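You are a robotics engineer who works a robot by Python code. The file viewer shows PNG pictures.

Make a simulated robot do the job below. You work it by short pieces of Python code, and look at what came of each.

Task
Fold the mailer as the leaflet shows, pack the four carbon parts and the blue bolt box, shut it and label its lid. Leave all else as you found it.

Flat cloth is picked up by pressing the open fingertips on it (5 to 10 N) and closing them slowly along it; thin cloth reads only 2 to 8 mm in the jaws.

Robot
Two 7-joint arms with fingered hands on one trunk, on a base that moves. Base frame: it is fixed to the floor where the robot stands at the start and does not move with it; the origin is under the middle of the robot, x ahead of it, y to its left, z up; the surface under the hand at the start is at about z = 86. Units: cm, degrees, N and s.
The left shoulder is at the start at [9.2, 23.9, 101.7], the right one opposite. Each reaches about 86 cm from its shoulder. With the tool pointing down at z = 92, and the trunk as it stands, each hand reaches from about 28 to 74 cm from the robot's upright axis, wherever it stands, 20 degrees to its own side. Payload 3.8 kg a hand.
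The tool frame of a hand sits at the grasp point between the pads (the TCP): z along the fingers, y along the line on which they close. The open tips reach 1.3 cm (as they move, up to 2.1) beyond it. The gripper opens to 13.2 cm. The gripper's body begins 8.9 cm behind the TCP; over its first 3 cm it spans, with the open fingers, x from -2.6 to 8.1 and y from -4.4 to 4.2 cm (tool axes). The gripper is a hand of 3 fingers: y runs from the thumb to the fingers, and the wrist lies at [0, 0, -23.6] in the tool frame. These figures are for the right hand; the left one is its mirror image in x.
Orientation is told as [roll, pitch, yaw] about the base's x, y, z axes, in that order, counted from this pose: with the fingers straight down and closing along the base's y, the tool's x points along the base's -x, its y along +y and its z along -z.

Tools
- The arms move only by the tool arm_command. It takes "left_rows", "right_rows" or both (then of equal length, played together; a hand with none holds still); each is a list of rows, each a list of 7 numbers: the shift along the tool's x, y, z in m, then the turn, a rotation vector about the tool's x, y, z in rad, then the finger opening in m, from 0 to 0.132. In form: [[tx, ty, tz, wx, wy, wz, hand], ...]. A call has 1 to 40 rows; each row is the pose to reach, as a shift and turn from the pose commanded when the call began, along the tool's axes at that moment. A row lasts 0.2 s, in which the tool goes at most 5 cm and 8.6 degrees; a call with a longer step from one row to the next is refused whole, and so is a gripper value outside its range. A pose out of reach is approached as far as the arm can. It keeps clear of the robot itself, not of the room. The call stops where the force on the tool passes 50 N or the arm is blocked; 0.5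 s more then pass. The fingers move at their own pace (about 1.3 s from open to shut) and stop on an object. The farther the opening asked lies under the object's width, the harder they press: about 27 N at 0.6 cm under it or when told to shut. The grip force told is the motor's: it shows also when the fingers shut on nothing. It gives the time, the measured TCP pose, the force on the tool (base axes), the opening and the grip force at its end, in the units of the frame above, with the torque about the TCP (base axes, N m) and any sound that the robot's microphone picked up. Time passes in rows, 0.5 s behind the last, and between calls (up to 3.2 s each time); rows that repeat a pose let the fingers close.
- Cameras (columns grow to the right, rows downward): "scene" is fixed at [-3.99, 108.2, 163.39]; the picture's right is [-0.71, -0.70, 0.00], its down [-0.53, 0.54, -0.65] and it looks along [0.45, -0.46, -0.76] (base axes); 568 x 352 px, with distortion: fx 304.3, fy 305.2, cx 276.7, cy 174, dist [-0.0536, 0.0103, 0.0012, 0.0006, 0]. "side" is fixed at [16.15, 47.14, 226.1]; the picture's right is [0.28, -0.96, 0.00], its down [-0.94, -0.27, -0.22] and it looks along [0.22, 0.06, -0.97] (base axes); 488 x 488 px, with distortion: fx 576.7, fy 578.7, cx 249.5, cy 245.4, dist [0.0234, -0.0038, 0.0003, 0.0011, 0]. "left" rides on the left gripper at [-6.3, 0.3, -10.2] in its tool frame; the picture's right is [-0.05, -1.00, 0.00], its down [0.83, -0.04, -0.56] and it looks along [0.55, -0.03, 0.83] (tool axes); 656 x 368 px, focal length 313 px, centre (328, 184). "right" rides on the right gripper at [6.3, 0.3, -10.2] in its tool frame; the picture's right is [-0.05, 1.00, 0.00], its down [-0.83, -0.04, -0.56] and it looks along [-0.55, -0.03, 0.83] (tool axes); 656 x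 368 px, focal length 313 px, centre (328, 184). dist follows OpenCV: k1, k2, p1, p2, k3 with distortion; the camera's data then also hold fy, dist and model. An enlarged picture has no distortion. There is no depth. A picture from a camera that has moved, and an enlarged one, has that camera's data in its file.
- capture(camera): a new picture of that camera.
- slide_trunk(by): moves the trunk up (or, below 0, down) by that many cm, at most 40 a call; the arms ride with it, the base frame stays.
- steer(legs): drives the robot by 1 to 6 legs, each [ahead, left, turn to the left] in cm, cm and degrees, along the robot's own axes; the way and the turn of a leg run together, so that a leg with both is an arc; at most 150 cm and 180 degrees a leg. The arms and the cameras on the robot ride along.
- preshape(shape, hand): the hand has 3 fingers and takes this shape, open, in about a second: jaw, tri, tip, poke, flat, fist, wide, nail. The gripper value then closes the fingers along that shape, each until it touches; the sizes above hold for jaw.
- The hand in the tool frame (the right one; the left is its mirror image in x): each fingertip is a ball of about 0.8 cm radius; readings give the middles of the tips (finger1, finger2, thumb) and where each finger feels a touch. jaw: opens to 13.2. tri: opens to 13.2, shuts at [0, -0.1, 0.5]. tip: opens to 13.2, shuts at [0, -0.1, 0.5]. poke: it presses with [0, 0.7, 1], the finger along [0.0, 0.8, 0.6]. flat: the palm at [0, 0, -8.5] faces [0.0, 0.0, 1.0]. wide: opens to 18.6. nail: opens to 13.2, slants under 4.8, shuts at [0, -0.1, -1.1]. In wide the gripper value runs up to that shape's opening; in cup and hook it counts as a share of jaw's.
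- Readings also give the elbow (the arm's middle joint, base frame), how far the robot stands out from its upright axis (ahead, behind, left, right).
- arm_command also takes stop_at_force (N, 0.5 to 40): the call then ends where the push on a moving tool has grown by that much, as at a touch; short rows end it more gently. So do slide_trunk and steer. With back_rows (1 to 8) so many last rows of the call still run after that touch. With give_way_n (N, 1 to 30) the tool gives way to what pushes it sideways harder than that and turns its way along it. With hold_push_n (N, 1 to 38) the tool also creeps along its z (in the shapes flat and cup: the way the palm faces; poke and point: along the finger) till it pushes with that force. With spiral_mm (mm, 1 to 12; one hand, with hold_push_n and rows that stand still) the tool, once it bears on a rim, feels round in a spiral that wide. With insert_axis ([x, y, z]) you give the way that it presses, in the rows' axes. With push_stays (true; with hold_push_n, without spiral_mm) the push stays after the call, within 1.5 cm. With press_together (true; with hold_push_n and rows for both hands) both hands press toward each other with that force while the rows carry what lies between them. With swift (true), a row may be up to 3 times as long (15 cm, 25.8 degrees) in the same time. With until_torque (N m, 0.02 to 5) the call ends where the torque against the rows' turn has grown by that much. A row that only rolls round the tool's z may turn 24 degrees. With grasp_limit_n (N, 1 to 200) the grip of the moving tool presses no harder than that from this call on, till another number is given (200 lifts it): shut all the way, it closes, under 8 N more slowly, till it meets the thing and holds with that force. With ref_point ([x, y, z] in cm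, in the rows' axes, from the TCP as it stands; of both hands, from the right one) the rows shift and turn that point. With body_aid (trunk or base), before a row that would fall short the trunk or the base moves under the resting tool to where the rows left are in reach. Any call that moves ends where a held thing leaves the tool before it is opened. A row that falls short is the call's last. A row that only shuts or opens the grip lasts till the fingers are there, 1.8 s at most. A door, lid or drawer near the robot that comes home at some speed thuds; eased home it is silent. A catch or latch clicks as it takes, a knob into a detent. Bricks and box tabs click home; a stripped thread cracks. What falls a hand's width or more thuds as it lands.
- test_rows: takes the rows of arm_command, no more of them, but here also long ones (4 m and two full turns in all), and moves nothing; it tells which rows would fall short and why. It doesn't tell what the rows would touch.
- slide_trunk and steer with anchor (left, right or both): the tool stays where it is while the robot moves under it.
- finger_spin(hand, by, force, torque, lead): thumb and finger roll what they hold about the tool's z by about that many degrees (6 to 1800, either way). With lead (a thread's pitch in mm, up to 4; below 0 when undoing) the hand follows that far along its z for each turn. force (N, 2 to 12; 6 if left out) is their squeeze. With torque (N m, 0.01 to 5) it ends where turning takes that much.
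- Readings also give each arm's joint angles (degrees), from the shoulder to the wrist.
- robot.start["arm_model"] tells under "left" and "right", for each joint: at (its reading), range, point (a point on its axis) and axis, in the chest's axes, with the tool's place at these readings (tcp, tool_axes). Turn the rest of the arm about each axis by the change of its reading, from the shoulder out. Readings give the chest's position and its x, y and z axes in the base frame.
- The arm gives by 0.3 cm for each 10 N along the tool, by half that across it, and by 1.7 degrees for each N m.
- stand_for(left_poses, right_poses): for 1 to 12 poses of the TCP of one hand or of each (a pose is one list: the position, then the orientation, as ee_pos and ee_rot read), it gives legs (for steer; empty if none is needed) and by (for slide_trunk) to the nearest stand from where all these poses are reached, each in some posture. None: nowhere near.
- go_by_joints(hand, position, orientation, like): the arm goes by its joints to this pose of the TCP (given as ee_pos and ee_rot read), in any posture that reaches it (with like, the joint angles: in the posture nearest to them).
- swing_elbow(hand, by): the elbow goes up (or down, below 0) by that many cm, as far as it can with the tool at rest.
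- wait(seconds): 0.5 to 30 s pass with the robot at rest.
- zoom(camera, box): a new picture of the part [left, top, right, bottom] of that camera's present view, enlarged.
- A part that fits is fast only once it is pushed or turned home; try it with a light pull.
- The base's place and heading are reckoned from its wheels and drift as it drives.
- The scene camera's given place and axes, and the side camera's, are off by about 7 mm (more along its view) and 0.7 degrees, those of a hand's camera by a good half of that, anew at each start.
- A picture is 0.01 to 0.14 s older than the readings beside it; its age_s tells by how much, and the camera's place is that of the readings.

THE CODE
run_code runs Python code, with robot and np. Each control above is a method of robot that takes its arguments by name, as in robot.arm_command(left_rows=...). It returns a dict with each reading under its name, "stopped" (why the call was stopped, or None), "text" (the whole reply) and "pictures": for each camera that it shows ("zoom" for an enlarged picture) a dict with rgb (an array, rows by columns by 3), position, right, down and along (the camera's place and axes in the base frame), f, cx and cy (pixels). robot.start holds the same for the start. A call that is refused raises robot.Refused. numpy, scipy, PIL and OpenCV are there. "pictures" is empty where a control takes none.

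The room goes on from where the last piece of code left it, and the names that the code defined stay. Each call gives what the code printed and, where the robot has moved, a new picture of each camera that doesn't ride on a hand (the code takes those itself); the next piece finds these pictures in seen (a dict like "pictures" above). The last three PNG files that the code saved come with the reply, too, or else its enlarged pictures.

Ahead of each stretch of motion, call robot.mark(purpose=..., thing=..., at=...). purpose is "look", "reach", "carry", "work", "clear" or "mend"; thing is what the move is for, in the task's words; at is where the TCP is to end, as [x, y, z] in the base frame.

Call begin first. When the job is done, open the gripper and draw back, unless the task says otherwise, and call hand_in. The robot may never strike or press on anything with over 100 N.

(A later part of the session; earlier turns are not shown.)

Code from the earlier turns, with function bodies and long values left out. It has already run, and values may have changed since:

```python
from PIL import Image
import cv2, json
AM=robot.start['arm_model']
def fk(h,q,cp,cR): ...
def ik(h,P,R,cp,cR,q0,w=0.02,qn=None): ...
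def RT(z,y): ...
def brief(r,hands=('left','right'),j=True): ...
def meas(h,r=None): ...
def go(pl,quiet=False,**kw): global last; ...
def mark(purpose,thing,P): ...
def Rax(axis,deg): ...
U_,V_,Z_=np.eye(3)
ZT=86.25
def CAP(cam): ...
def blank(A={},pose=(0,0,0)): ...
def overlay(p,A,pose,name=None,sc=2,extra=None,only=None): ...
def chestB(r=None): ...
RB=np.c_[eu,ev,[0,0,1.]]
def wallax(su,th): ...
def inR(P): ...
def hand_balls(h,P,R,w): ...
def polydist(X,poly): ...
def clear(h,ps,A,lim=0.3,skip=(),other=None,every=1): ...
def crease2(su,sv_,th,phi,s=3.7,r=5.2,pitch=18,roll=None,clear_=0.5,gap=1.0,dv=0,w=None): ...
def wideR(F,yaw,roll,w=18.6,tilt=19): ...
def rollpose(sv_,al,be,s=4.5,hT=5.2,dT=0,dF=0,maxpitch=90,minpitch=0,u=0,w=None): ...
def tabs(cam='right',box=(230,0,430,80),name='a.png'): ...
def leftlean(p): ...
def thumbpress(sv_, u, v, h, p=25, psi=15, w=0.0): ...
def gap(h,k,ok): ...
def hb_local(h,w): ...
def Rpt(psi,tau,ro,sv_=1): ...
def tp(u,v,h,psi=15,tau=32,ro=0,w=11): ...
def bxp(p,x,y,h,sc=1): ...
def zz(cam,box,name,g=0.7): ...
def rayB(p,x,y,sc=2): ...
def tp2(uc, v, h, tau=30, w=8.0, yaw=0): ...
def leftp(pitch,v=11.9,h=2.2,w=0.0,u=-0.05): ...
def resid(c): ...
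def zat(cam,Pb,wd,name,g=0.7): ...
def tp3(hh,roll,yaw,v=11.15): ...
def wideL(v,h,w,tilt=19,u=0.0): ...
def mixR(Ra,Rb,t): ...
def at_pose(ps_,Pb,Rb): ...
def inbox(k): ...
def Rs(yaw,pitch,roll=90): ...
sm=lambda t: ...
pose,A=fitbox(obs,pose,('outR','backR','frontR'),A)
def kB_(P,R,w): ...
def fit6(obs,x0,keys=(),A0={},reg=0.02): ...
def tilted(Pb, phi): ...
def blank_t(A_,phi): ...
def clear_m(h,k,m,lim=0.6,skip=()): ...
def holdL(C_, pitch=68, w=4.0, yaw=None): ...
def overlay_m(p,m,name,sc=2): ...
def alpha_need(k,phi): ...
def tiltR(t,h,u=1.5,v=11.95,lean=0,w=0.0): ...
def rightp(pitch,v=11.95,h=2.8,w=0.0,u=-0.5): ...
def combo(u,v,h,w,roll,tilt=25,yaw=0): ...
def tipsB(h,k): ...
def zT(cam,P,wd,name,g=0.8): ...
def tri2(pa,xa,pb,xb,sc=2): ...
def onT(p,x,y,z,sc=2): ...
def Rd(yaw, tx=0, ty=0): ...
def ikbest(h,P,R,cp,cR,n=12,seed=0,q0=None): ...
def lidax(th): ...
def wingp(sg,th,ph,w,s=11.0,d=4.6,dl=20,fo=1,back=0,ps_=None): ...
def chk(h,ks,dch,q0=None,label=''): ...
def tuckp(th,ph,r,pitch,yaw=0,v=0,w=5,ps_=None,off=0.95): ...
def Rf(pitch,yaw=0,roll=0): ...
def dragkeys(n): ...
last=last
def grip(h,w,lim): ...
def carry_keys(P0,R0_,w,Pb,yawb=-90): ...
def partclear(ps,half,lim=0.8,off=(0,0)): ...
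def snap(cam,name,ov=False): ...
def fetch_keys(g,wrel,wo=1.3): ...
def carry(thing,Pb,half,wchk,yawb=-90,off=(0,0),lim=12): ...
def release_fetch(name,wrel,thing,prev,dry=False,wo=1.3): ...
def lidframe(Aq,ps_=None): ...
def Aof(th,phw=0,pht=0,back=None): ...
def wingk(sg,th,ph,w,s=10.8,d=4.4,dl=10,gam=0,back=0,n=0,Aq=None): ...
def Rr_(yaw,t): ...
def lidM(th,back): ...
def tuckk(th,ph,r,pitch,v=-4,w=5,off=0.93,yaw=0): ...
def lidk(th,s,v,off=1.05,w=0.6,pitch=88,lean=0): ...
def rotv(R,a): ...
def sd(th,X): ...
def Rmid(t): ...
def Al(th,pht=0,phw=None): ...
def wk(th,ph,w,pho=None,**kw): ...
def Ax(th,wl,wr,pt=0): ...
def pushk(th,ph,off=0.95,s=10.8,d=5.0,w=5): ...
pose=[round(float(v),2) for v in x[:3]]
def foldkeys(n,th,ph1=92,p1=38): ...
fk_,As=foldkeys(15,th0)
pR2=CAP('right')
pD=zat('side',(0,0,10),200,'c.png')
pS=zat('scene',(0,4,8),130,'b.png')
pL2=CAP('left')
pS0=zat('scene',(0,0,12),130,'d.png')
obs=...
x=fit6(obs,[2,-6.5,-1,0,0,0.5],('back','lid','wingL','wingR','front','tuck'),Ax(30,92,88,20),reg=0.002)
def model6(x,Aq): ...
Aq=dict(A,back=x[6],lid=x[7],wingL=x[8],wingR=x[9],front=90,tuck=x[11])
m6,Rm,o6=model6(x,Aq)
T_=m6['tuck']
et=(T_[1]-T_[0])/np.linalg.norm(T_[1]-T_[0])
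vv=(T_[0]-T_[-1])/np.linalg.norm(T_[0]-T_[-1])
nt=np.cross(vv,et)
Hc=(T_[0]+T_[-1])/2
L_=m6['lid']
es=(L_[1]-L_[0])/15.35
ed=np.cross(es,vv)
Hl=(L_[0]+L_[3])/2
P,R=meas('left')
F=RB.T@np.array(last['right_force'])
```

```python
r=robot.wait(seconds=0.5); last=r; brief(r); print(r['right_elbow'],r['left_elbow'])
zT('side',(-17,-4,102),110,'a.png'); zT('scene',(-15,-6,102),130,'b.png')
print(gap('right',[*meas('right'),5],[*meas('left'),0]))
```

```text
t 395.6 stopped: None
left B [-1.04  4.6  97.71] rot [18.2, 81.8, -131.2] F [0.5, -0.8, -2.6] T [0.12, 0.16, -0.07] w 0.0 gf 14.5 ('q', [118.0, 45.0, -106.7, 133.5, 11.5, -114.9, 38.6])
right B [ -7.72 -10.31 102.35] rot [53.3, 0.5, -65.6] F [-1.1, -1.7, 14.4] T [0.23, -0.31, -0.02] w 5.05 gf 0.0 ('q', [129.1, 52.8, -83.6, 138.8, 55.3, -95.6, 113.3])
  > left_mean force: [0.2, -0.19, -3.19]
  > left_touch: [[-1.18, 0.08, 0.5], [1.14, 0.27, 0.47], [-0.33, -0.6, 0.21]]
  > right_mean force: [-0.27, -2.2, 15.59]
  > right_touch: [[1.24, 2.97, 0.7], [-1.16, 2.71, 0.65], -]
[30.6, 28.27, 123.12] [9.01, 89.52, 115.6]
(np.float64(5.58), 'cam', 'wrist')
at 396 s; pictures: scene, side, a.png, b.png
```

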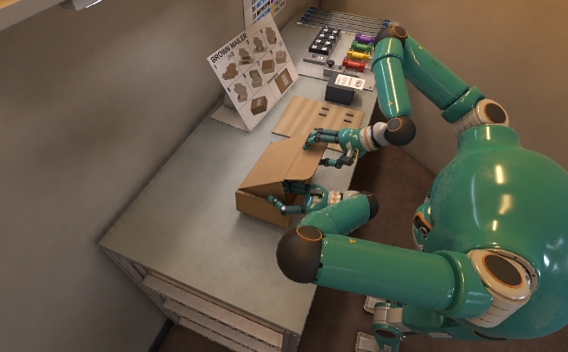

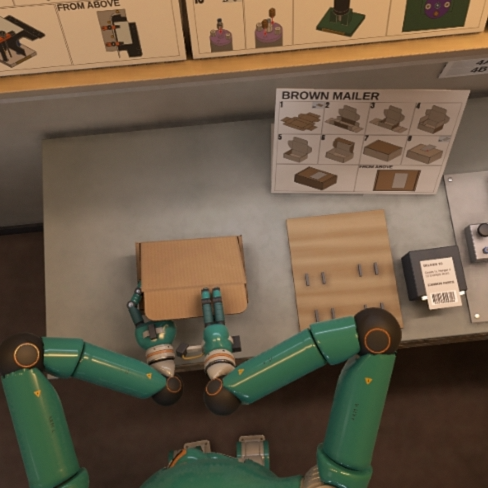

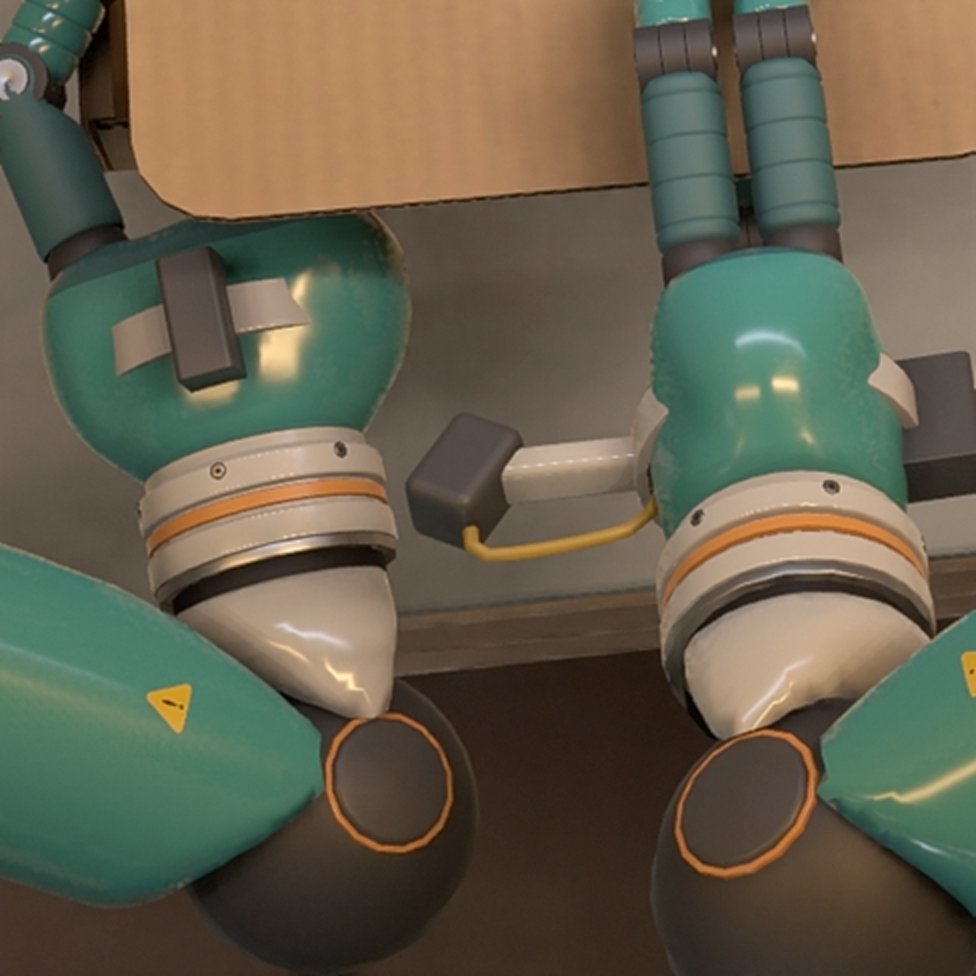

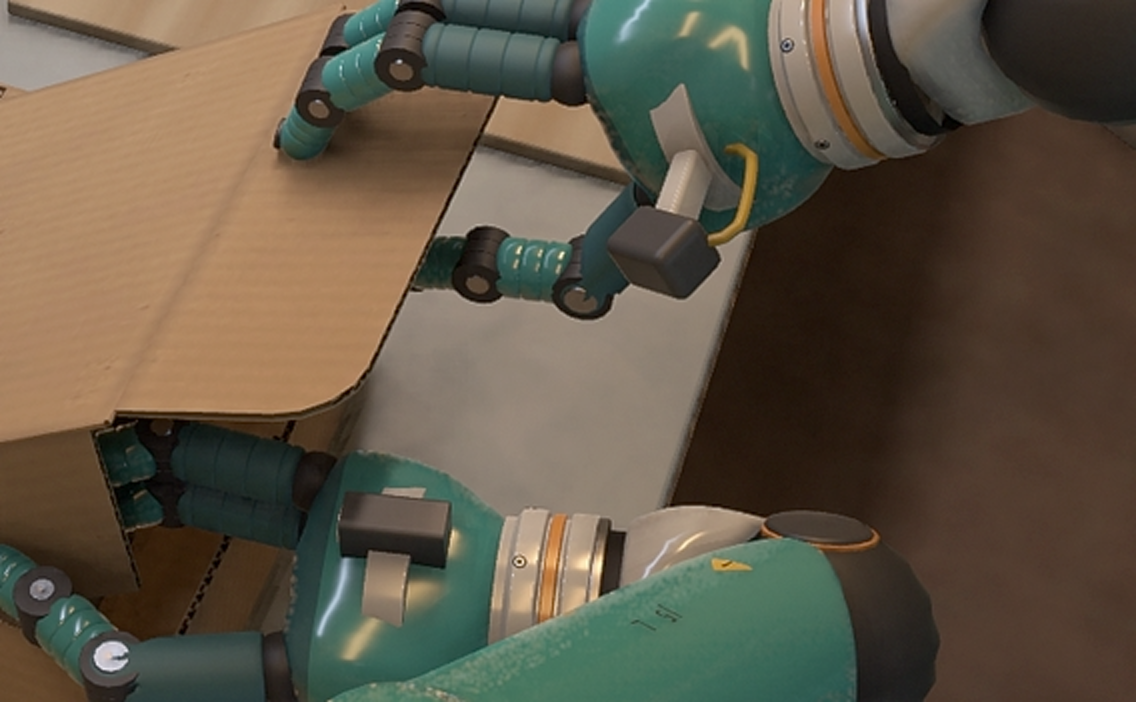

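```python
pS1=zat('scene',(0,12,4),70,'c.png'); pL2=CAP('left'); pR2=CAP('right'); pD=zat('side',(0,0,10),200,'d.png')
obs2=obs+[(pS1,'box',(7.95,12.3,-0.15),75,312,2),(pS1,'box',(-7.95,12.3,-0.15),903,605,2),(pS1,'outL',1,52,12,2),(pS1,'wingL',5,888,138,2),(pL2,'front',1,945,497,2),(pR2,'box',(7.7,-11.5,0),612,250,2)]
x=fit6(obs2,[1,-5.5,-1,6,0,1.3],('back','lid','wingL','wingR','front','tuck'),Ax(35,95,88,12),reg=0.002)
Aq=dict(A,back=x[6],lid=x[7],wingL=x[8],wingR=x[9],front=x[10],tuck=x[11]); m6,Rm,o6=model6(x,Aq); x6=x.copy()
print('base corners',m6['base'].round(1)); print('tuck',m6['tuck'].round(1)); print('wingR',m6['wingR'].round(1))
P,R=meas('left'); print(clear_m('left',[P,R,0],{k:v for k,v in m6.items() if k in('tuck','lid','front','outL','inL')},2.5))
overlay_m(pR2,{k:v for k,v in m6.items() if k in('tuck','lid','front','wingR','inR','base')},'a.png')
zat('scene',(-9,8,17),55,'b.png');
```

```text
pose [ 1.29 -5.17  0.  ] about u 6.44 about v -0.24 dz 1.31 {'back': 91.4, 'lid': 53.6, 'wingL': 97.1, 'wingR': 91.2, 'front': 86.8, 'tuck': 12.4} res cm [0.05 0.12 0.03 0.15 0.05 0.16 0.38 0.11 0.18 0.09 0.08 0.03 0.02 0.08
 0.02 0.11 0.16 0.01 0.06 0.09 0.03 0.29 0.31]
base corners [[  9.1   7.   89. ]
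 [  9.1 -17.3  86.2]
 [ -6.6 -17.3  86.2]
 [ -6.6   7.   88.9]]
tuck [[ -3.7   3.6 105.2]
 [ -8.4   3.3 107.1]
 [ -9.7   2.7 107.6]
 [-10.3   1.2 107.7]
 [-10.3 -15.9 105.7]
 [ -9.7 -17.3 105.3]
 [ -8.4 -17.8 104.7]
 [ -3.7 -17.6 102.8]]
wingR [[  8.7 -17.1  94.2]
 [  7.9 -17.   93.3]
 [  6.  -16.9  92.3]
 [  3.  -16.8  91.8]
 [ -0.4 -16.8  92.2]
 [ -5.  -17.1  95.4]
 [ -3.2 -18.1 102.4]]
['lid/f2tip 2.3', 'front/f1pip+ 0.5', 'outL/thtip+ -0.0', 'inL/thtip -0.0']
at 396 s; pictures: d.png, a.png, b.png
```

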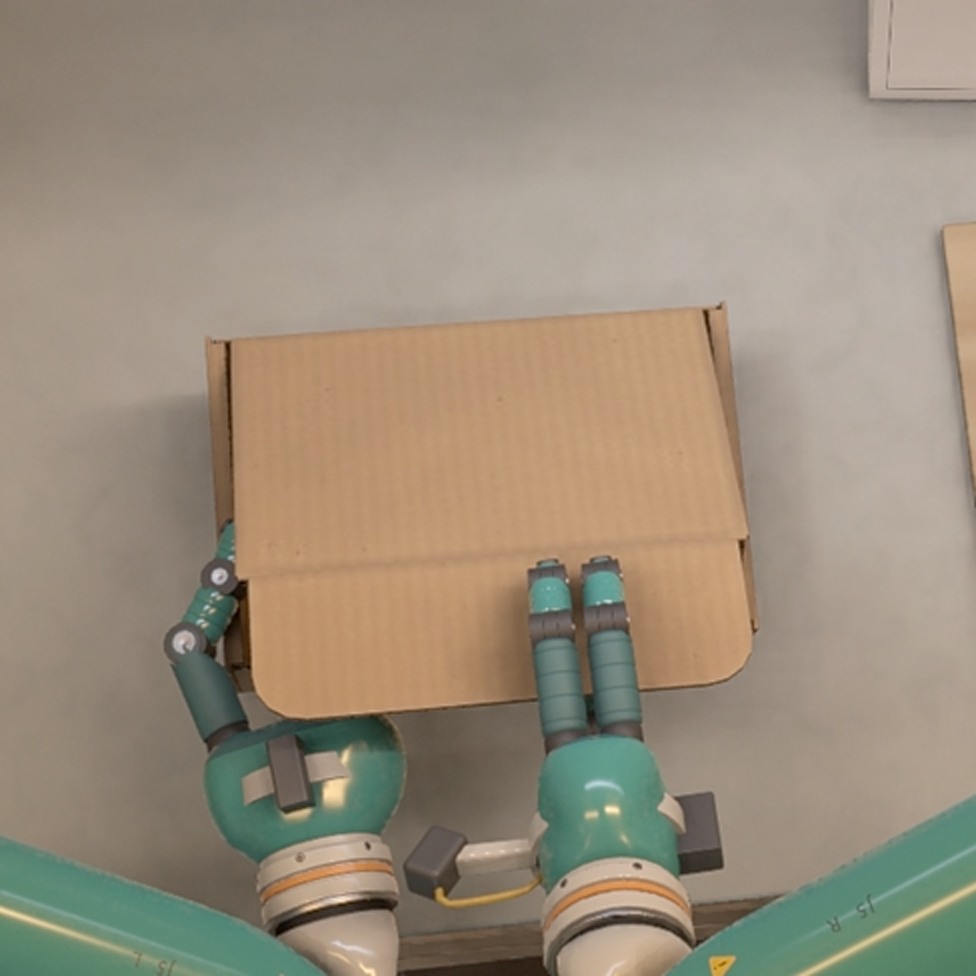

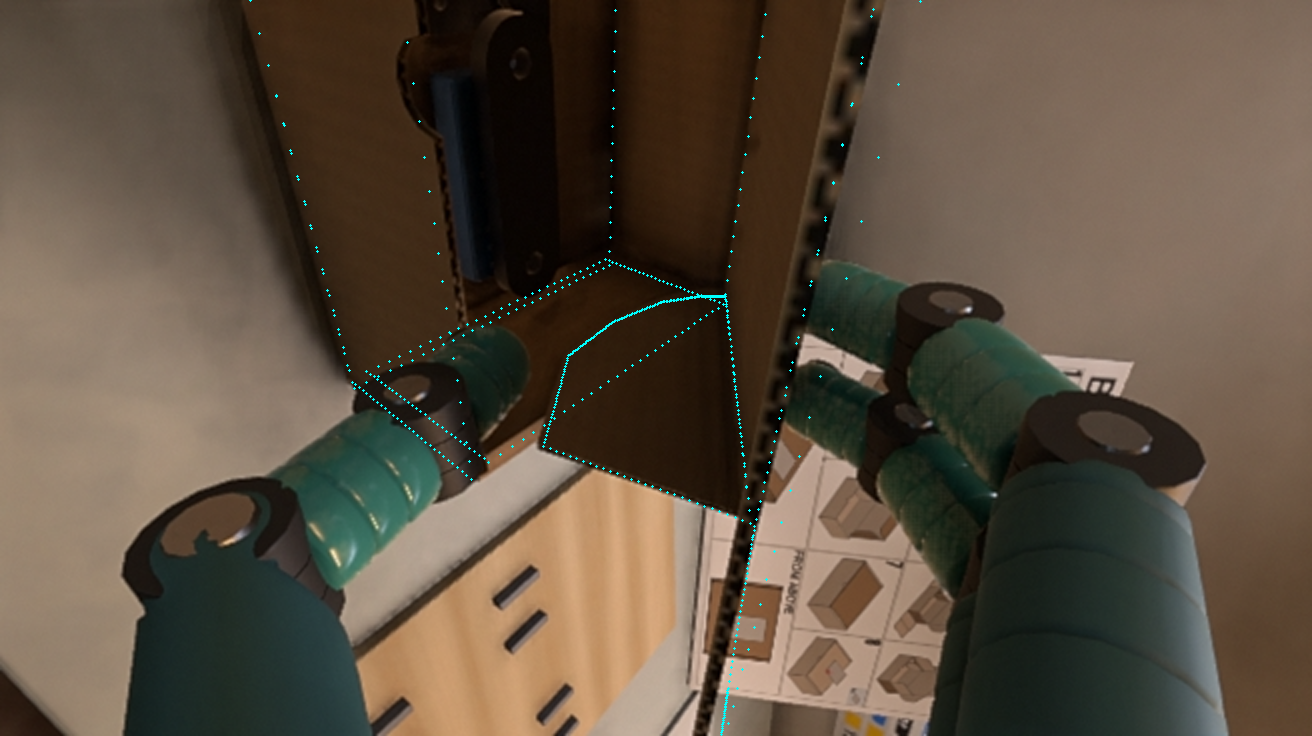

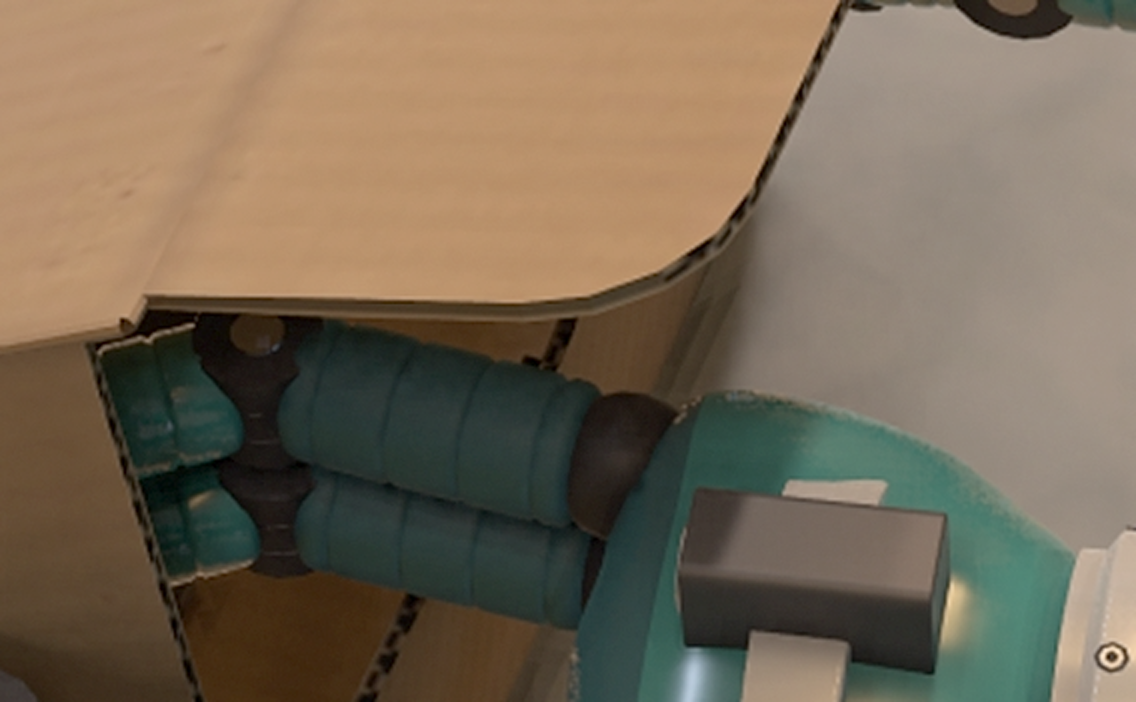

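```python
r=robot.wait(seconds=0.5); last=r; brief(r); print(r['right_fingertips'],r['left_fingertips'])
pR3=CAP('right'); Image.fromarray(cv2.resize(pR3['rgb'],None,fx=2,fy=2,interpolation=cv2.INTER_CUBIC)).save('a.png'); pD=zat('side',(0,0,10),200,'b.png')
```

```text
t 396.1 stopped: None
left B [-1.04  4.6  97.74] rot [18.3, 81.8, -131.1] F [-0.2, 0.2, -2.1] T [0.08, 0.11, -0.09] w 0.0 gf 15.2 ('q', [118.0, 45.0, -106.7, 133.5, 11.5, -114.9, 38.6])
right B [ -7.7  -10.3  102.33] rot [53.3, 0.5, -65.5] F [-0.1, -2.0, 14.3] T [0.23, -0.22, -0.01] w 4.91 gf 0.0 ('q', [129.1, 52.8, -83.6, 138.7, 55.4, -95.5, 113.2])
  > left_mean force: [-0.14, -0.32, -2.44]
  > left_touch: [[-1.09, 0.03, 0.45], [1.22, 0.21, 0.52], [-0.29, -0.61, 0.36]]
  > right_mean force: [0.08, -0.85, 14.98]
  > right_touch: [[1.25, 2.75, 0.56], [-1.09, 2.45, 0.66], -]
[[1.28, 3.29, 0.58], [-1.17, 3.07, 0.51], [-0.01, -3.43, 0.39]] [[-1.24, 0.6, 0.51], [1.21, 0.68, 0.38], [0.06, -0.76, 0.44]]
at 396 s; pictures: scene, side, a.png, b.png
```

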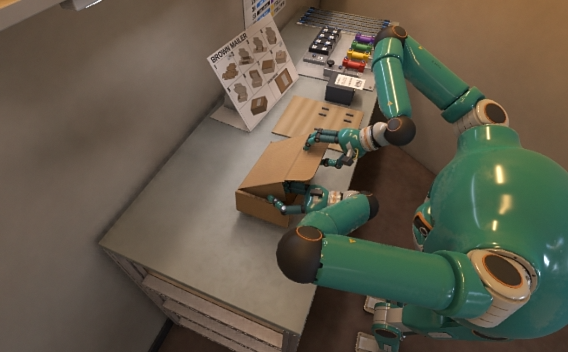

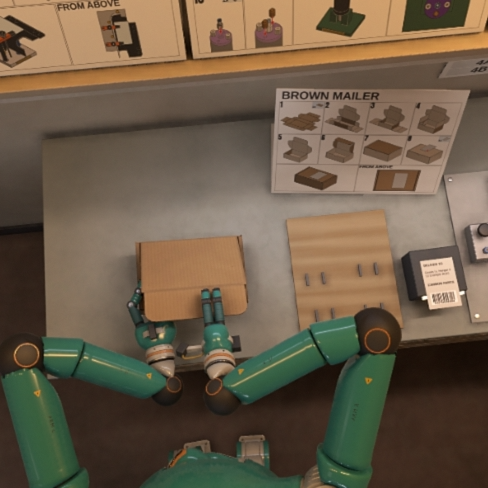

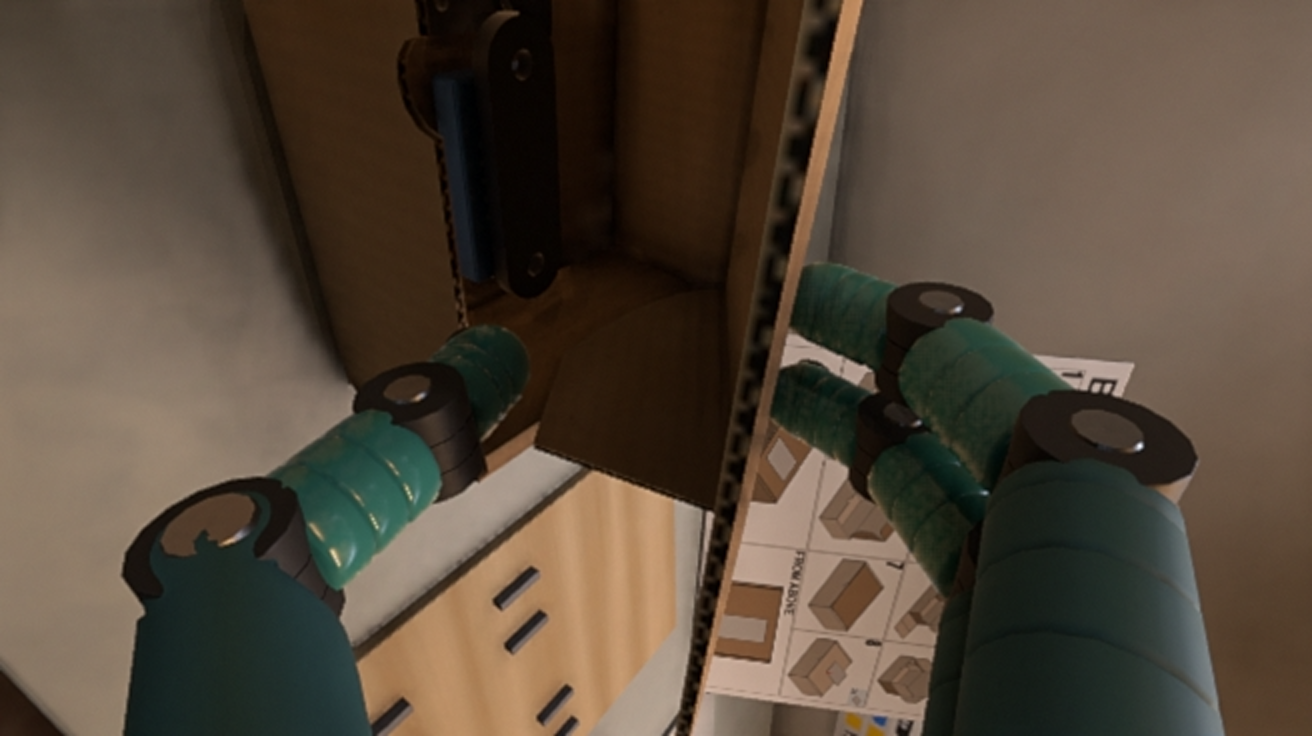

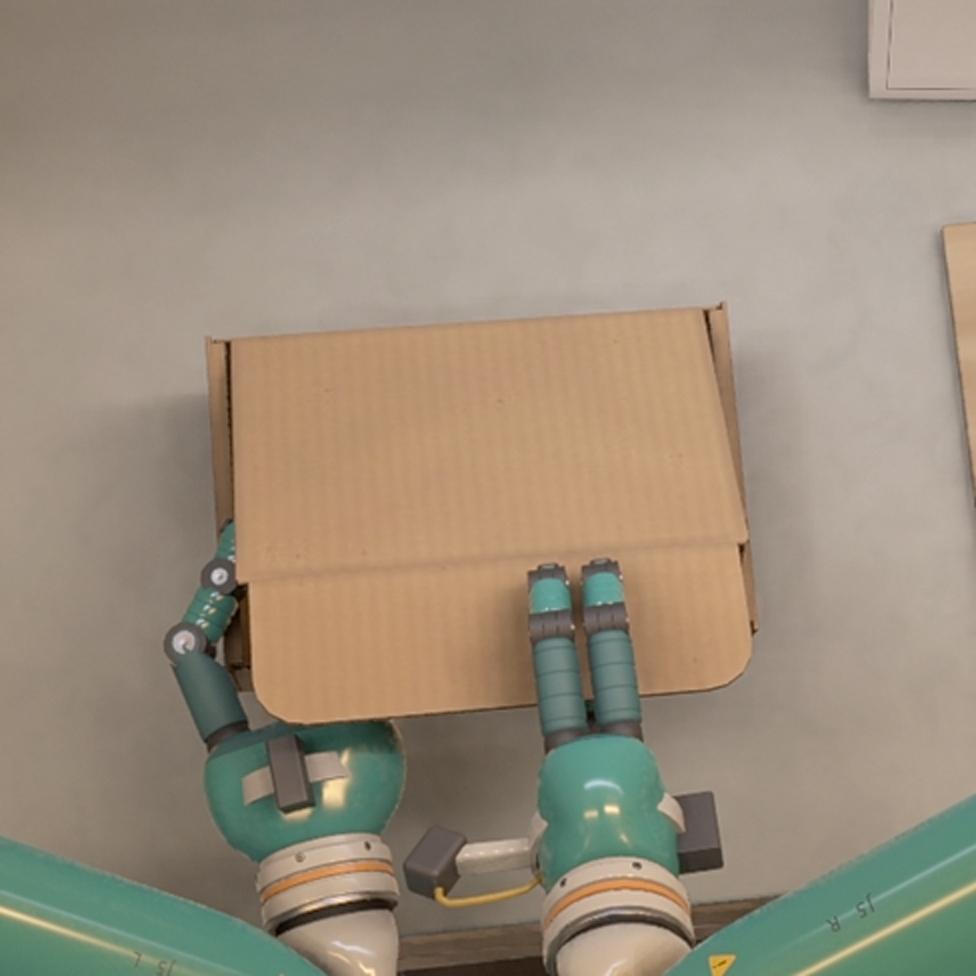

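```python
pS0=zat('scene',(0,0,12),130,'a.png'); pS1=zat('scene',(0,12,4),70,'c.png')
obs3=[(pD,'lid',1,237,584,2),(pD,'lid',2,748,542,2),(pD,'outL',1,207,338,2),(pD,'outR',1,723,303,2),(pD,'lid',0,231,341,2),(pD,'lid',3,703,308,2),(pD,'front',2,755,628,2),(pD,'tuck',3,303,724,2),(pD,'tuck',4,703,691,2),
(pR3,'wingR',5,535,447,2),(pR3,'lid',3,724,295,2),(pR3,'box',(7.7,-11.5,0),612,250,2),(pS1,'box',(7.95,12.3,-0.15),75,312,2),(pS1,'box',(-7.95,12.3,-0.15),903,605,2),(pS1,'outL',1,52,12,2),(pS0,'lid',0,196,570,2),(pS0,'outR',1,476,157,2)]
x=fit6(obs3,x6[:6],('back','lid','tuck','front'),dict(Aq),reg=0.02)
Aq=dict(Aq,back=x[6],lid=x[7],tuck=x[8],front=x[9]); x6=x[:6].copy(); m6,Rm,o6=model6(x6,Aq); overlay_m(pS0,{k:v for k,v in m6.items() if k in('tuck','lid','wingL','outL')},'a.png')
print(m6['base'].round(2))
```

```text
pose [ 1.3  -5.2  -0.02] about u 6.35 about v -0.47 dz 1.32 {'back': 91.6, 'lid': 54.6, 'tuck': 13.3, 'front': 89.0} res cm [0.07 0.15 0.04 0.14 0.09 0.14 0.27 0.1  0.24 0.12 0.02 0.33 0.06 0.07
 0.13 0.03 0.2 ]
[[  9.16   6.97  88.99]
 [  9.15 -17.38  86.28]
 [ -6.55 -17.36  86.15]
 [ -6.54   6.99  88.86]]
at 396 s; pictures: c.png, a.png
```

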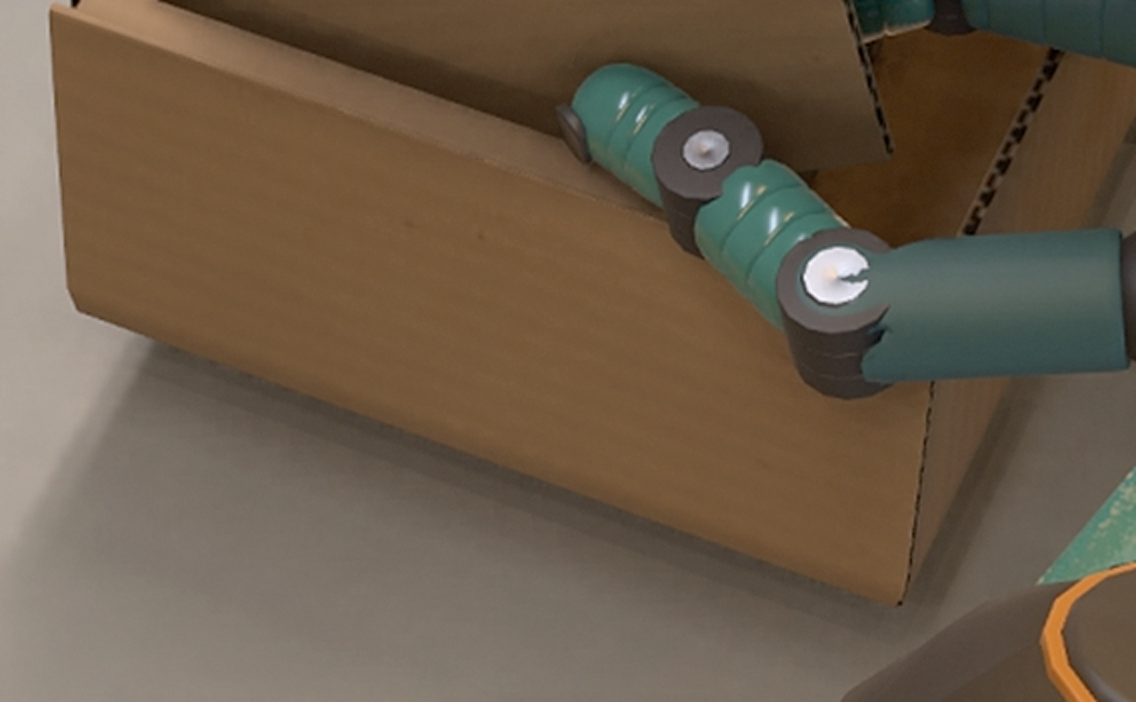

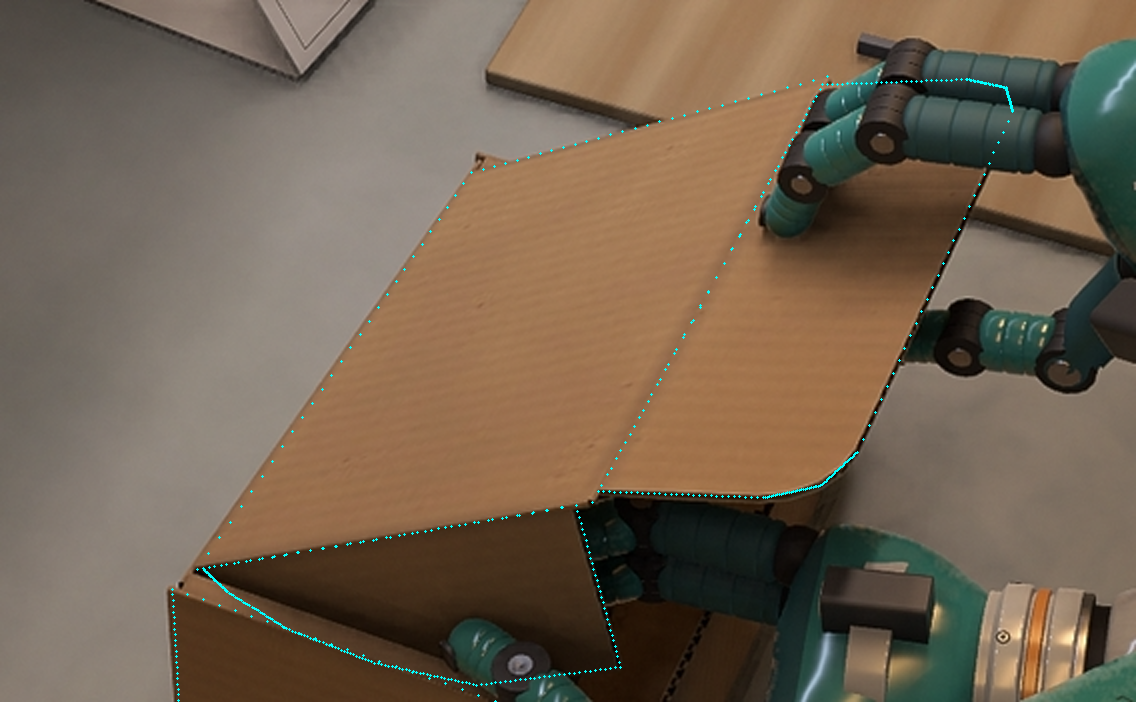

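```python
pl_=robot.capture(camera='left')['pictures']['left']; pr_=robot.capture(camera='right')['pictures']['right']
m6,Rm,o6=model6(x6,Aq)
keep={k:m6[k] for k in ('base','back','front','lid','tuck','wingL','wingR','outL','outR')}
overlay_m(pl_,keep,'l.png'); overlay_m(pr_,keep,'r.png')
```

```text
at 396 s; pictures: l.png, r.png
```

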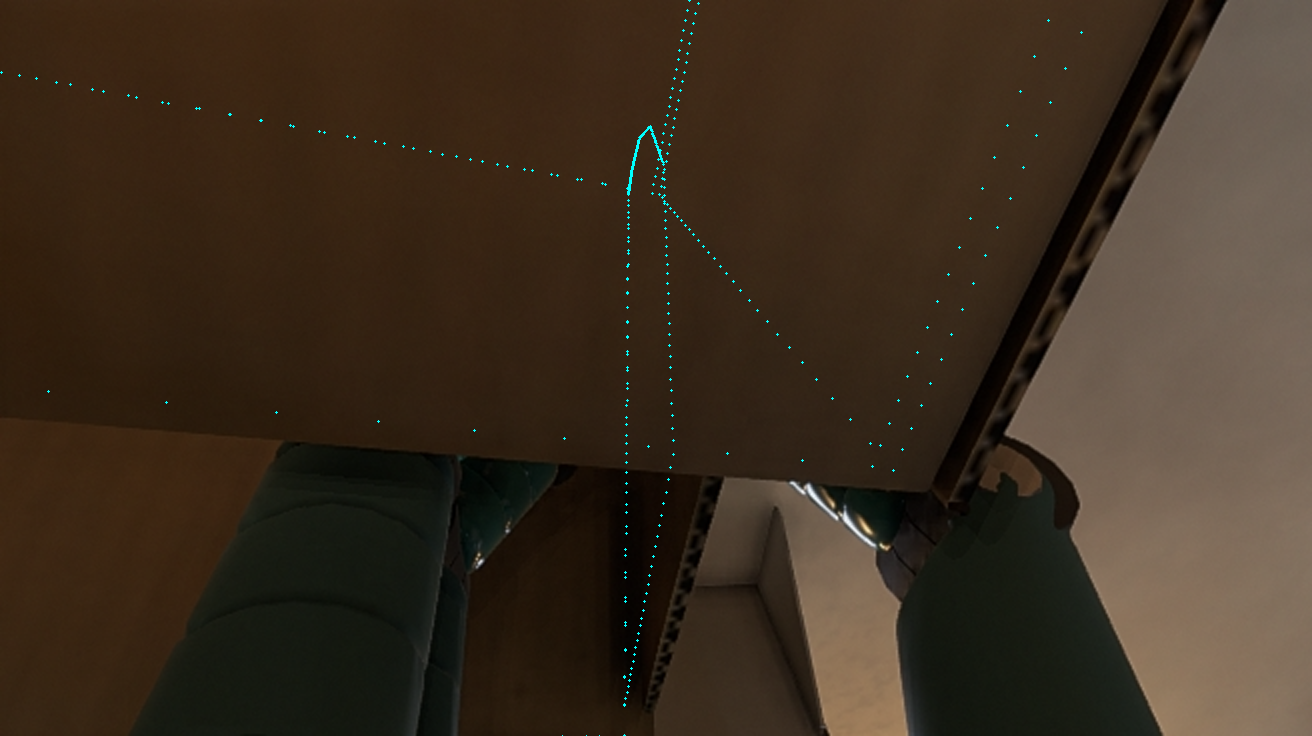

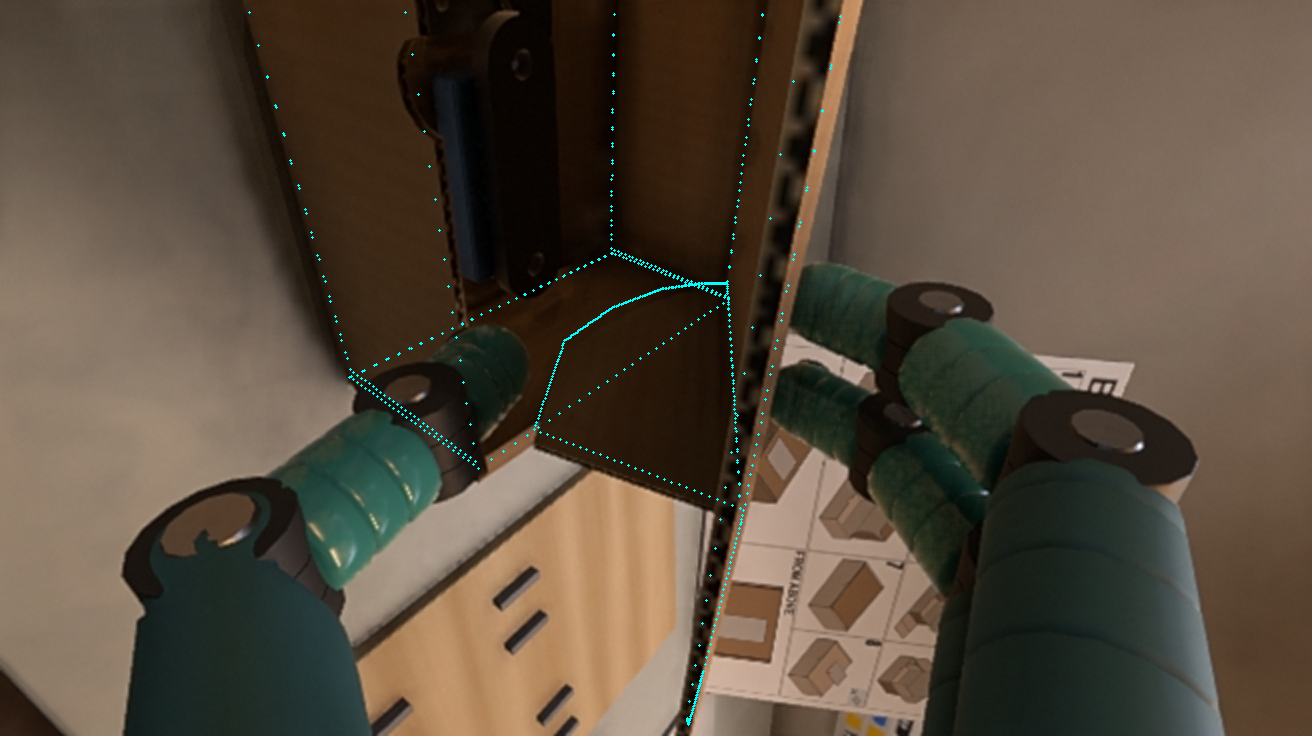

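```python
zs=zT('scene',(0,-5,95),150,'s.png'); zt=zT('side',(0,-5,95),200,'t.png')
```

```text
at 396 s; pictures: s.png, t.png
```

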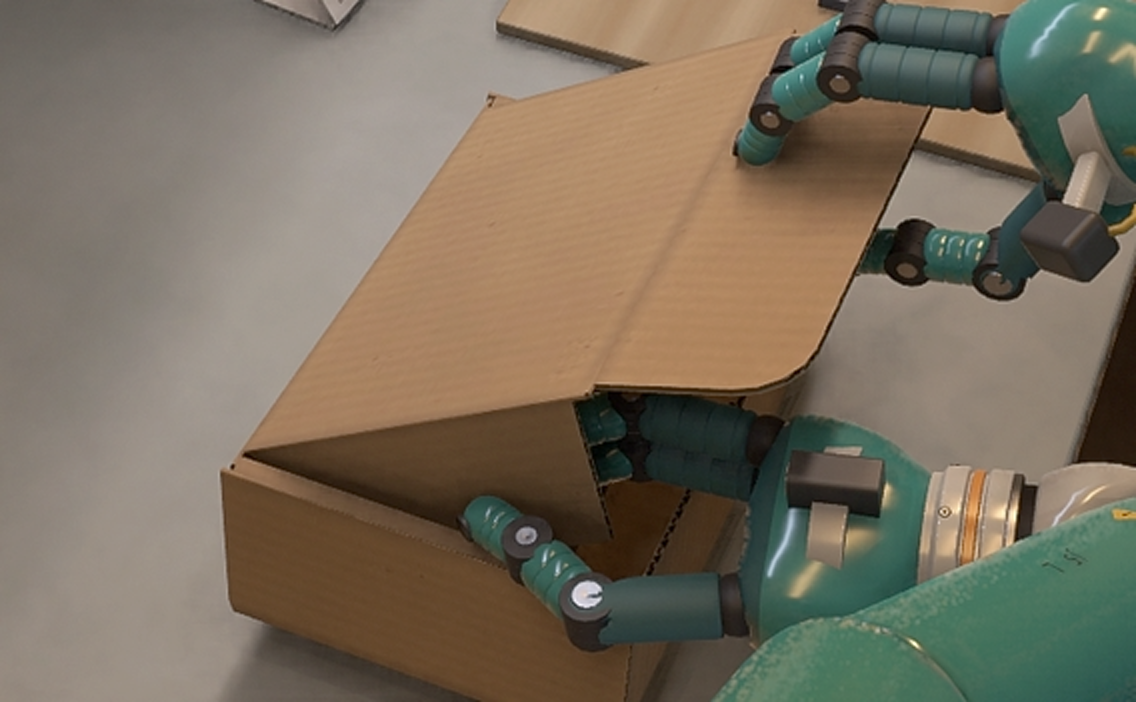

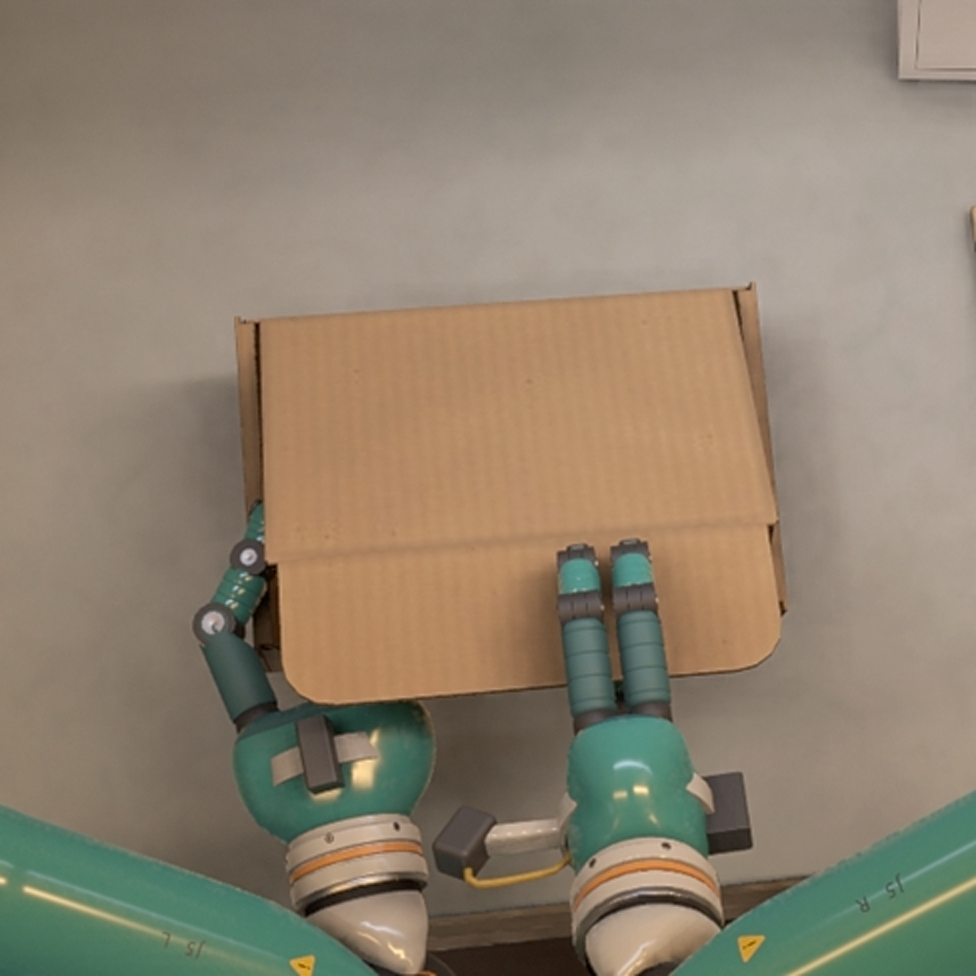

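```python
pose=[1.3,-5.12,0.0]
cpB,cRB=chestB()
def tframe(th,ph):
    H,es,ed,vv=lidframe(Al(th)); p=np.radians(ph); return H+15.35*es, es*np.cos(p)+ed*np.sin(p), es*np.sin(p)-ed*np.cos(p), vv
def pinchk(th,ph,r,pitch,v=2,w=0,yaw=0):
    K,et,nt,vv=tframe(th,ph); pp=np.radians(pitch)
    R=Rax(Z_,pose[2]+yaw)@RT((np.cos(pp),0,-np.sin(pp)),(np.sin(pp),0,np.cos(pp)))
    return [K+r*et+v*vv-R@np.array([0,-0.05,0.45]),R,w]
qR=np.array(last['right_joint angles']); qL=np.array(last['left_joint angles'])
print(np.array(AM['right']['range']).T)
for v in (-3,0,3):
  for yaw in (0,15):
    q=qR.copy(); print('v',v,'yaw',yaw)
    for k in [pinchk(48,4,5.2,30,v,yaw=yaw),pinchk(48,25,5.2,10,v,yaw=yaw),pinchk(48,65,5.2,5,v,yaw=yaw),tuckk(45,95,5.2,10,v,2.5,1.0,yaw),tuckk(33,112,5.0,25,v,2.5,1.1,yaw),tuckk(22,110,4.3,25,v,2.5,1.1,yaw)]:
        q,e=ik('right',k[0],k[1],cpB,cRB,q); print('  ',k[0].round(1),q.round(0),round(e,2),fk('right',q,cpB,cRB)[2][3].round(0))
```

```text
[[ -66.  -23. -147.    2. -164. -115. -172.]
 [ 170.  147.  147.  144.  164.  115.  172.]]
v -3 yaw 0
   [ -5.3  -8.1 109.3] [139.  50. -85. 131.  58. -96. 112.] 0.0 [-20. -37. 128.]
   [ -6.4  -8.1 107.6] [ 141.   40. -101.  140.   36. -110.  130.] 0.0 [-19. -31. 127.]
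   [ -6.6  -8.1 104. ] [ 140.   32. -112.  139.   29. -115.  141.] 0.0 [-18. -27. 126.]
   [-6.7 -8.1 99.6] [ 133.   31. -110.  138.   27. -115.  139.] 0.0 [-16. -28. 122.]
   [-7.1 -8.1 96. ] [ 129.   37. -103.  137.   36. -104.  133.] 0.0 [-16. -31. 121.]
   [-7.7 -8.1 93.8] [ 126.   34. -105.  137.   33. -106.  135.] 0.0 [-16. -30. 119.]
v -3 yaw 15
   [ -5.3  -8.2 109.3] [127.  60. -74. 137.  52. -86.  95.] 0.0 [-21. -43. 123.]
   [ -6.4  -8.2 107.6] [ 47. -23. -18. 144. -26. -88.  -9.] 0.11 [-38. -13.  83.]
   [ -6.6  -8.2 104. ] [ 35. -14. -25. 144. -23. -73.  -1.] 0.01 [-43. -19.  80.]
   [-6.7 -8.3 99.6] [ 40.   6. -32. 143. -23. -81.  21.] 0.0 [-38. -29.  79.]
   [-7.1 -8.5 96. ] [ 46.   4. -29. 142. -15. -99.  20.] 0.0 [-35. -27.  80.]
   [-7.7 -8.5 93.8] [ 41.   5. -31. 142. -17. -94.  21.] 0.0 [-37. -28.  79.]
v 0 yaw 0
   [ -5.3  -5.1 109.3] [141.  44. -86. 127.  59. -96. 113.] 0.0 [-20. -34. 128.]
   [ -6.4  -5.1 107.6] [ 143.   34. -101.  135.   39. -109.  132.] 0.0 [-19. -28. 128.]
   [ -6.6  -5.1 104. ] [ 140.   27. -109.  134.   32. -115.  140.] 0.0 [-18. -24. 126.]
   [-6.7 -5.1 99.6] [ 135.   26. -110.  133.   31. -113.  141.] 0.0 [-17. -24. 123.]
   [-7.1 -5.1 96. ] [ 132.   31. -103.  132.   39. -103.  134.] 0.0 [-16. -28. 122.]
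   [-7.7 -5.1 93.8] [ 129.   29. -105.  132.   37. -105.  137.] 0.0 [-16. -27. 120.]
v 0 yaw 15
   [ -5.3  -5.2 109.3] [130.  54. -76. 133.  52. -87.  98.] 0.0 [-19. -40. 124.]
   [ -6.4  -5.2 107.6] [ 119.   48.  -83.  143.   16. -103.  105.] 0.0 [-17. -38. 118.]
   [ -6.6  -5.2 104. ] [ 55.  13. -40. 141. -26. -89.  35.] 0.0 [-30. -30.  83.]
   [-6.7 -5.3 99.6] [ 45.   7. -38. 140. -27. -83.  28.] 0.0 [-35. -28.  80.]
   [-7.1 -5.5 96. ] [ 48.   2. -33. 138. -19. -99.  23.] 0.0 [-34. -26.  81.]
   [-7.7 -5.5 93.8] [ 44.   3. -35. 138. -21. -95.  24.] 0.0 [-36. -27.  80.]
v 3 yaw 0
   [ -5.3  -2.1 109.3] [142.  39. -86. 122.  60. -96. 114.] 0.0 [-20. -30. 129.]
   [ -6.4  -2.1 107.6] [ 144.   29. -100.  130.   41. -108.  132.] 0.0 [-19. -25. 128.]
   [ -6.6  -2.1 104. ] [ 142.   22. -108.  129.   35. -113.  140.] 0.0 [-19. -22. 126.]
   [-6.7 -2.1 99.6] [ 137.   21. -109.  128.   35. -112.  141.] 0.0 [-18. -21. 123.]
   [-7.1 -2.1 96. ] [ 133.   26. -102.  127.   42. -102.  135.] 0.0 [-17. -25. 122.]
   [-7.7 -2.1 93.8] [ 131.   24. -104.  127.   40. -103.  137.] 0.0 [-16. -24. 120.]
v 3 yaw 15
   [ -5.3  -2.2 109.3] [132.  48. -78. 129.  52. -88.  99.] 0.0 [-19. -36. 125.]
   [ -6.4  -2.2 107.6] [ 124.   42.  -86.  139.   19. -103.  108.] 0.0 [-16. -34. 119.]
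   [ -6.6  -2.2 104. ] [ 58.  10. -44. 137. -29. -90.  38.] 0.0 [-29. -28.  84.]
   [-6.7 -2.3 99.6] [ 49.   5. -42. 136. -30. -85.  32.] 0.0 [-34. -27.  81.]
   [-7.1 -2.5 96. ] [ 51.   1. -37. 134. -22. -99.  27.] 0.0 [-33. -24.  81.]
   [-7.7 -2.5 93.8] [ 47.   2. -39. 134. -24. -95.  28.] 0.0 [-35. -25.  80.]
at 396 s; pictures: none, as the robot has not moved
```

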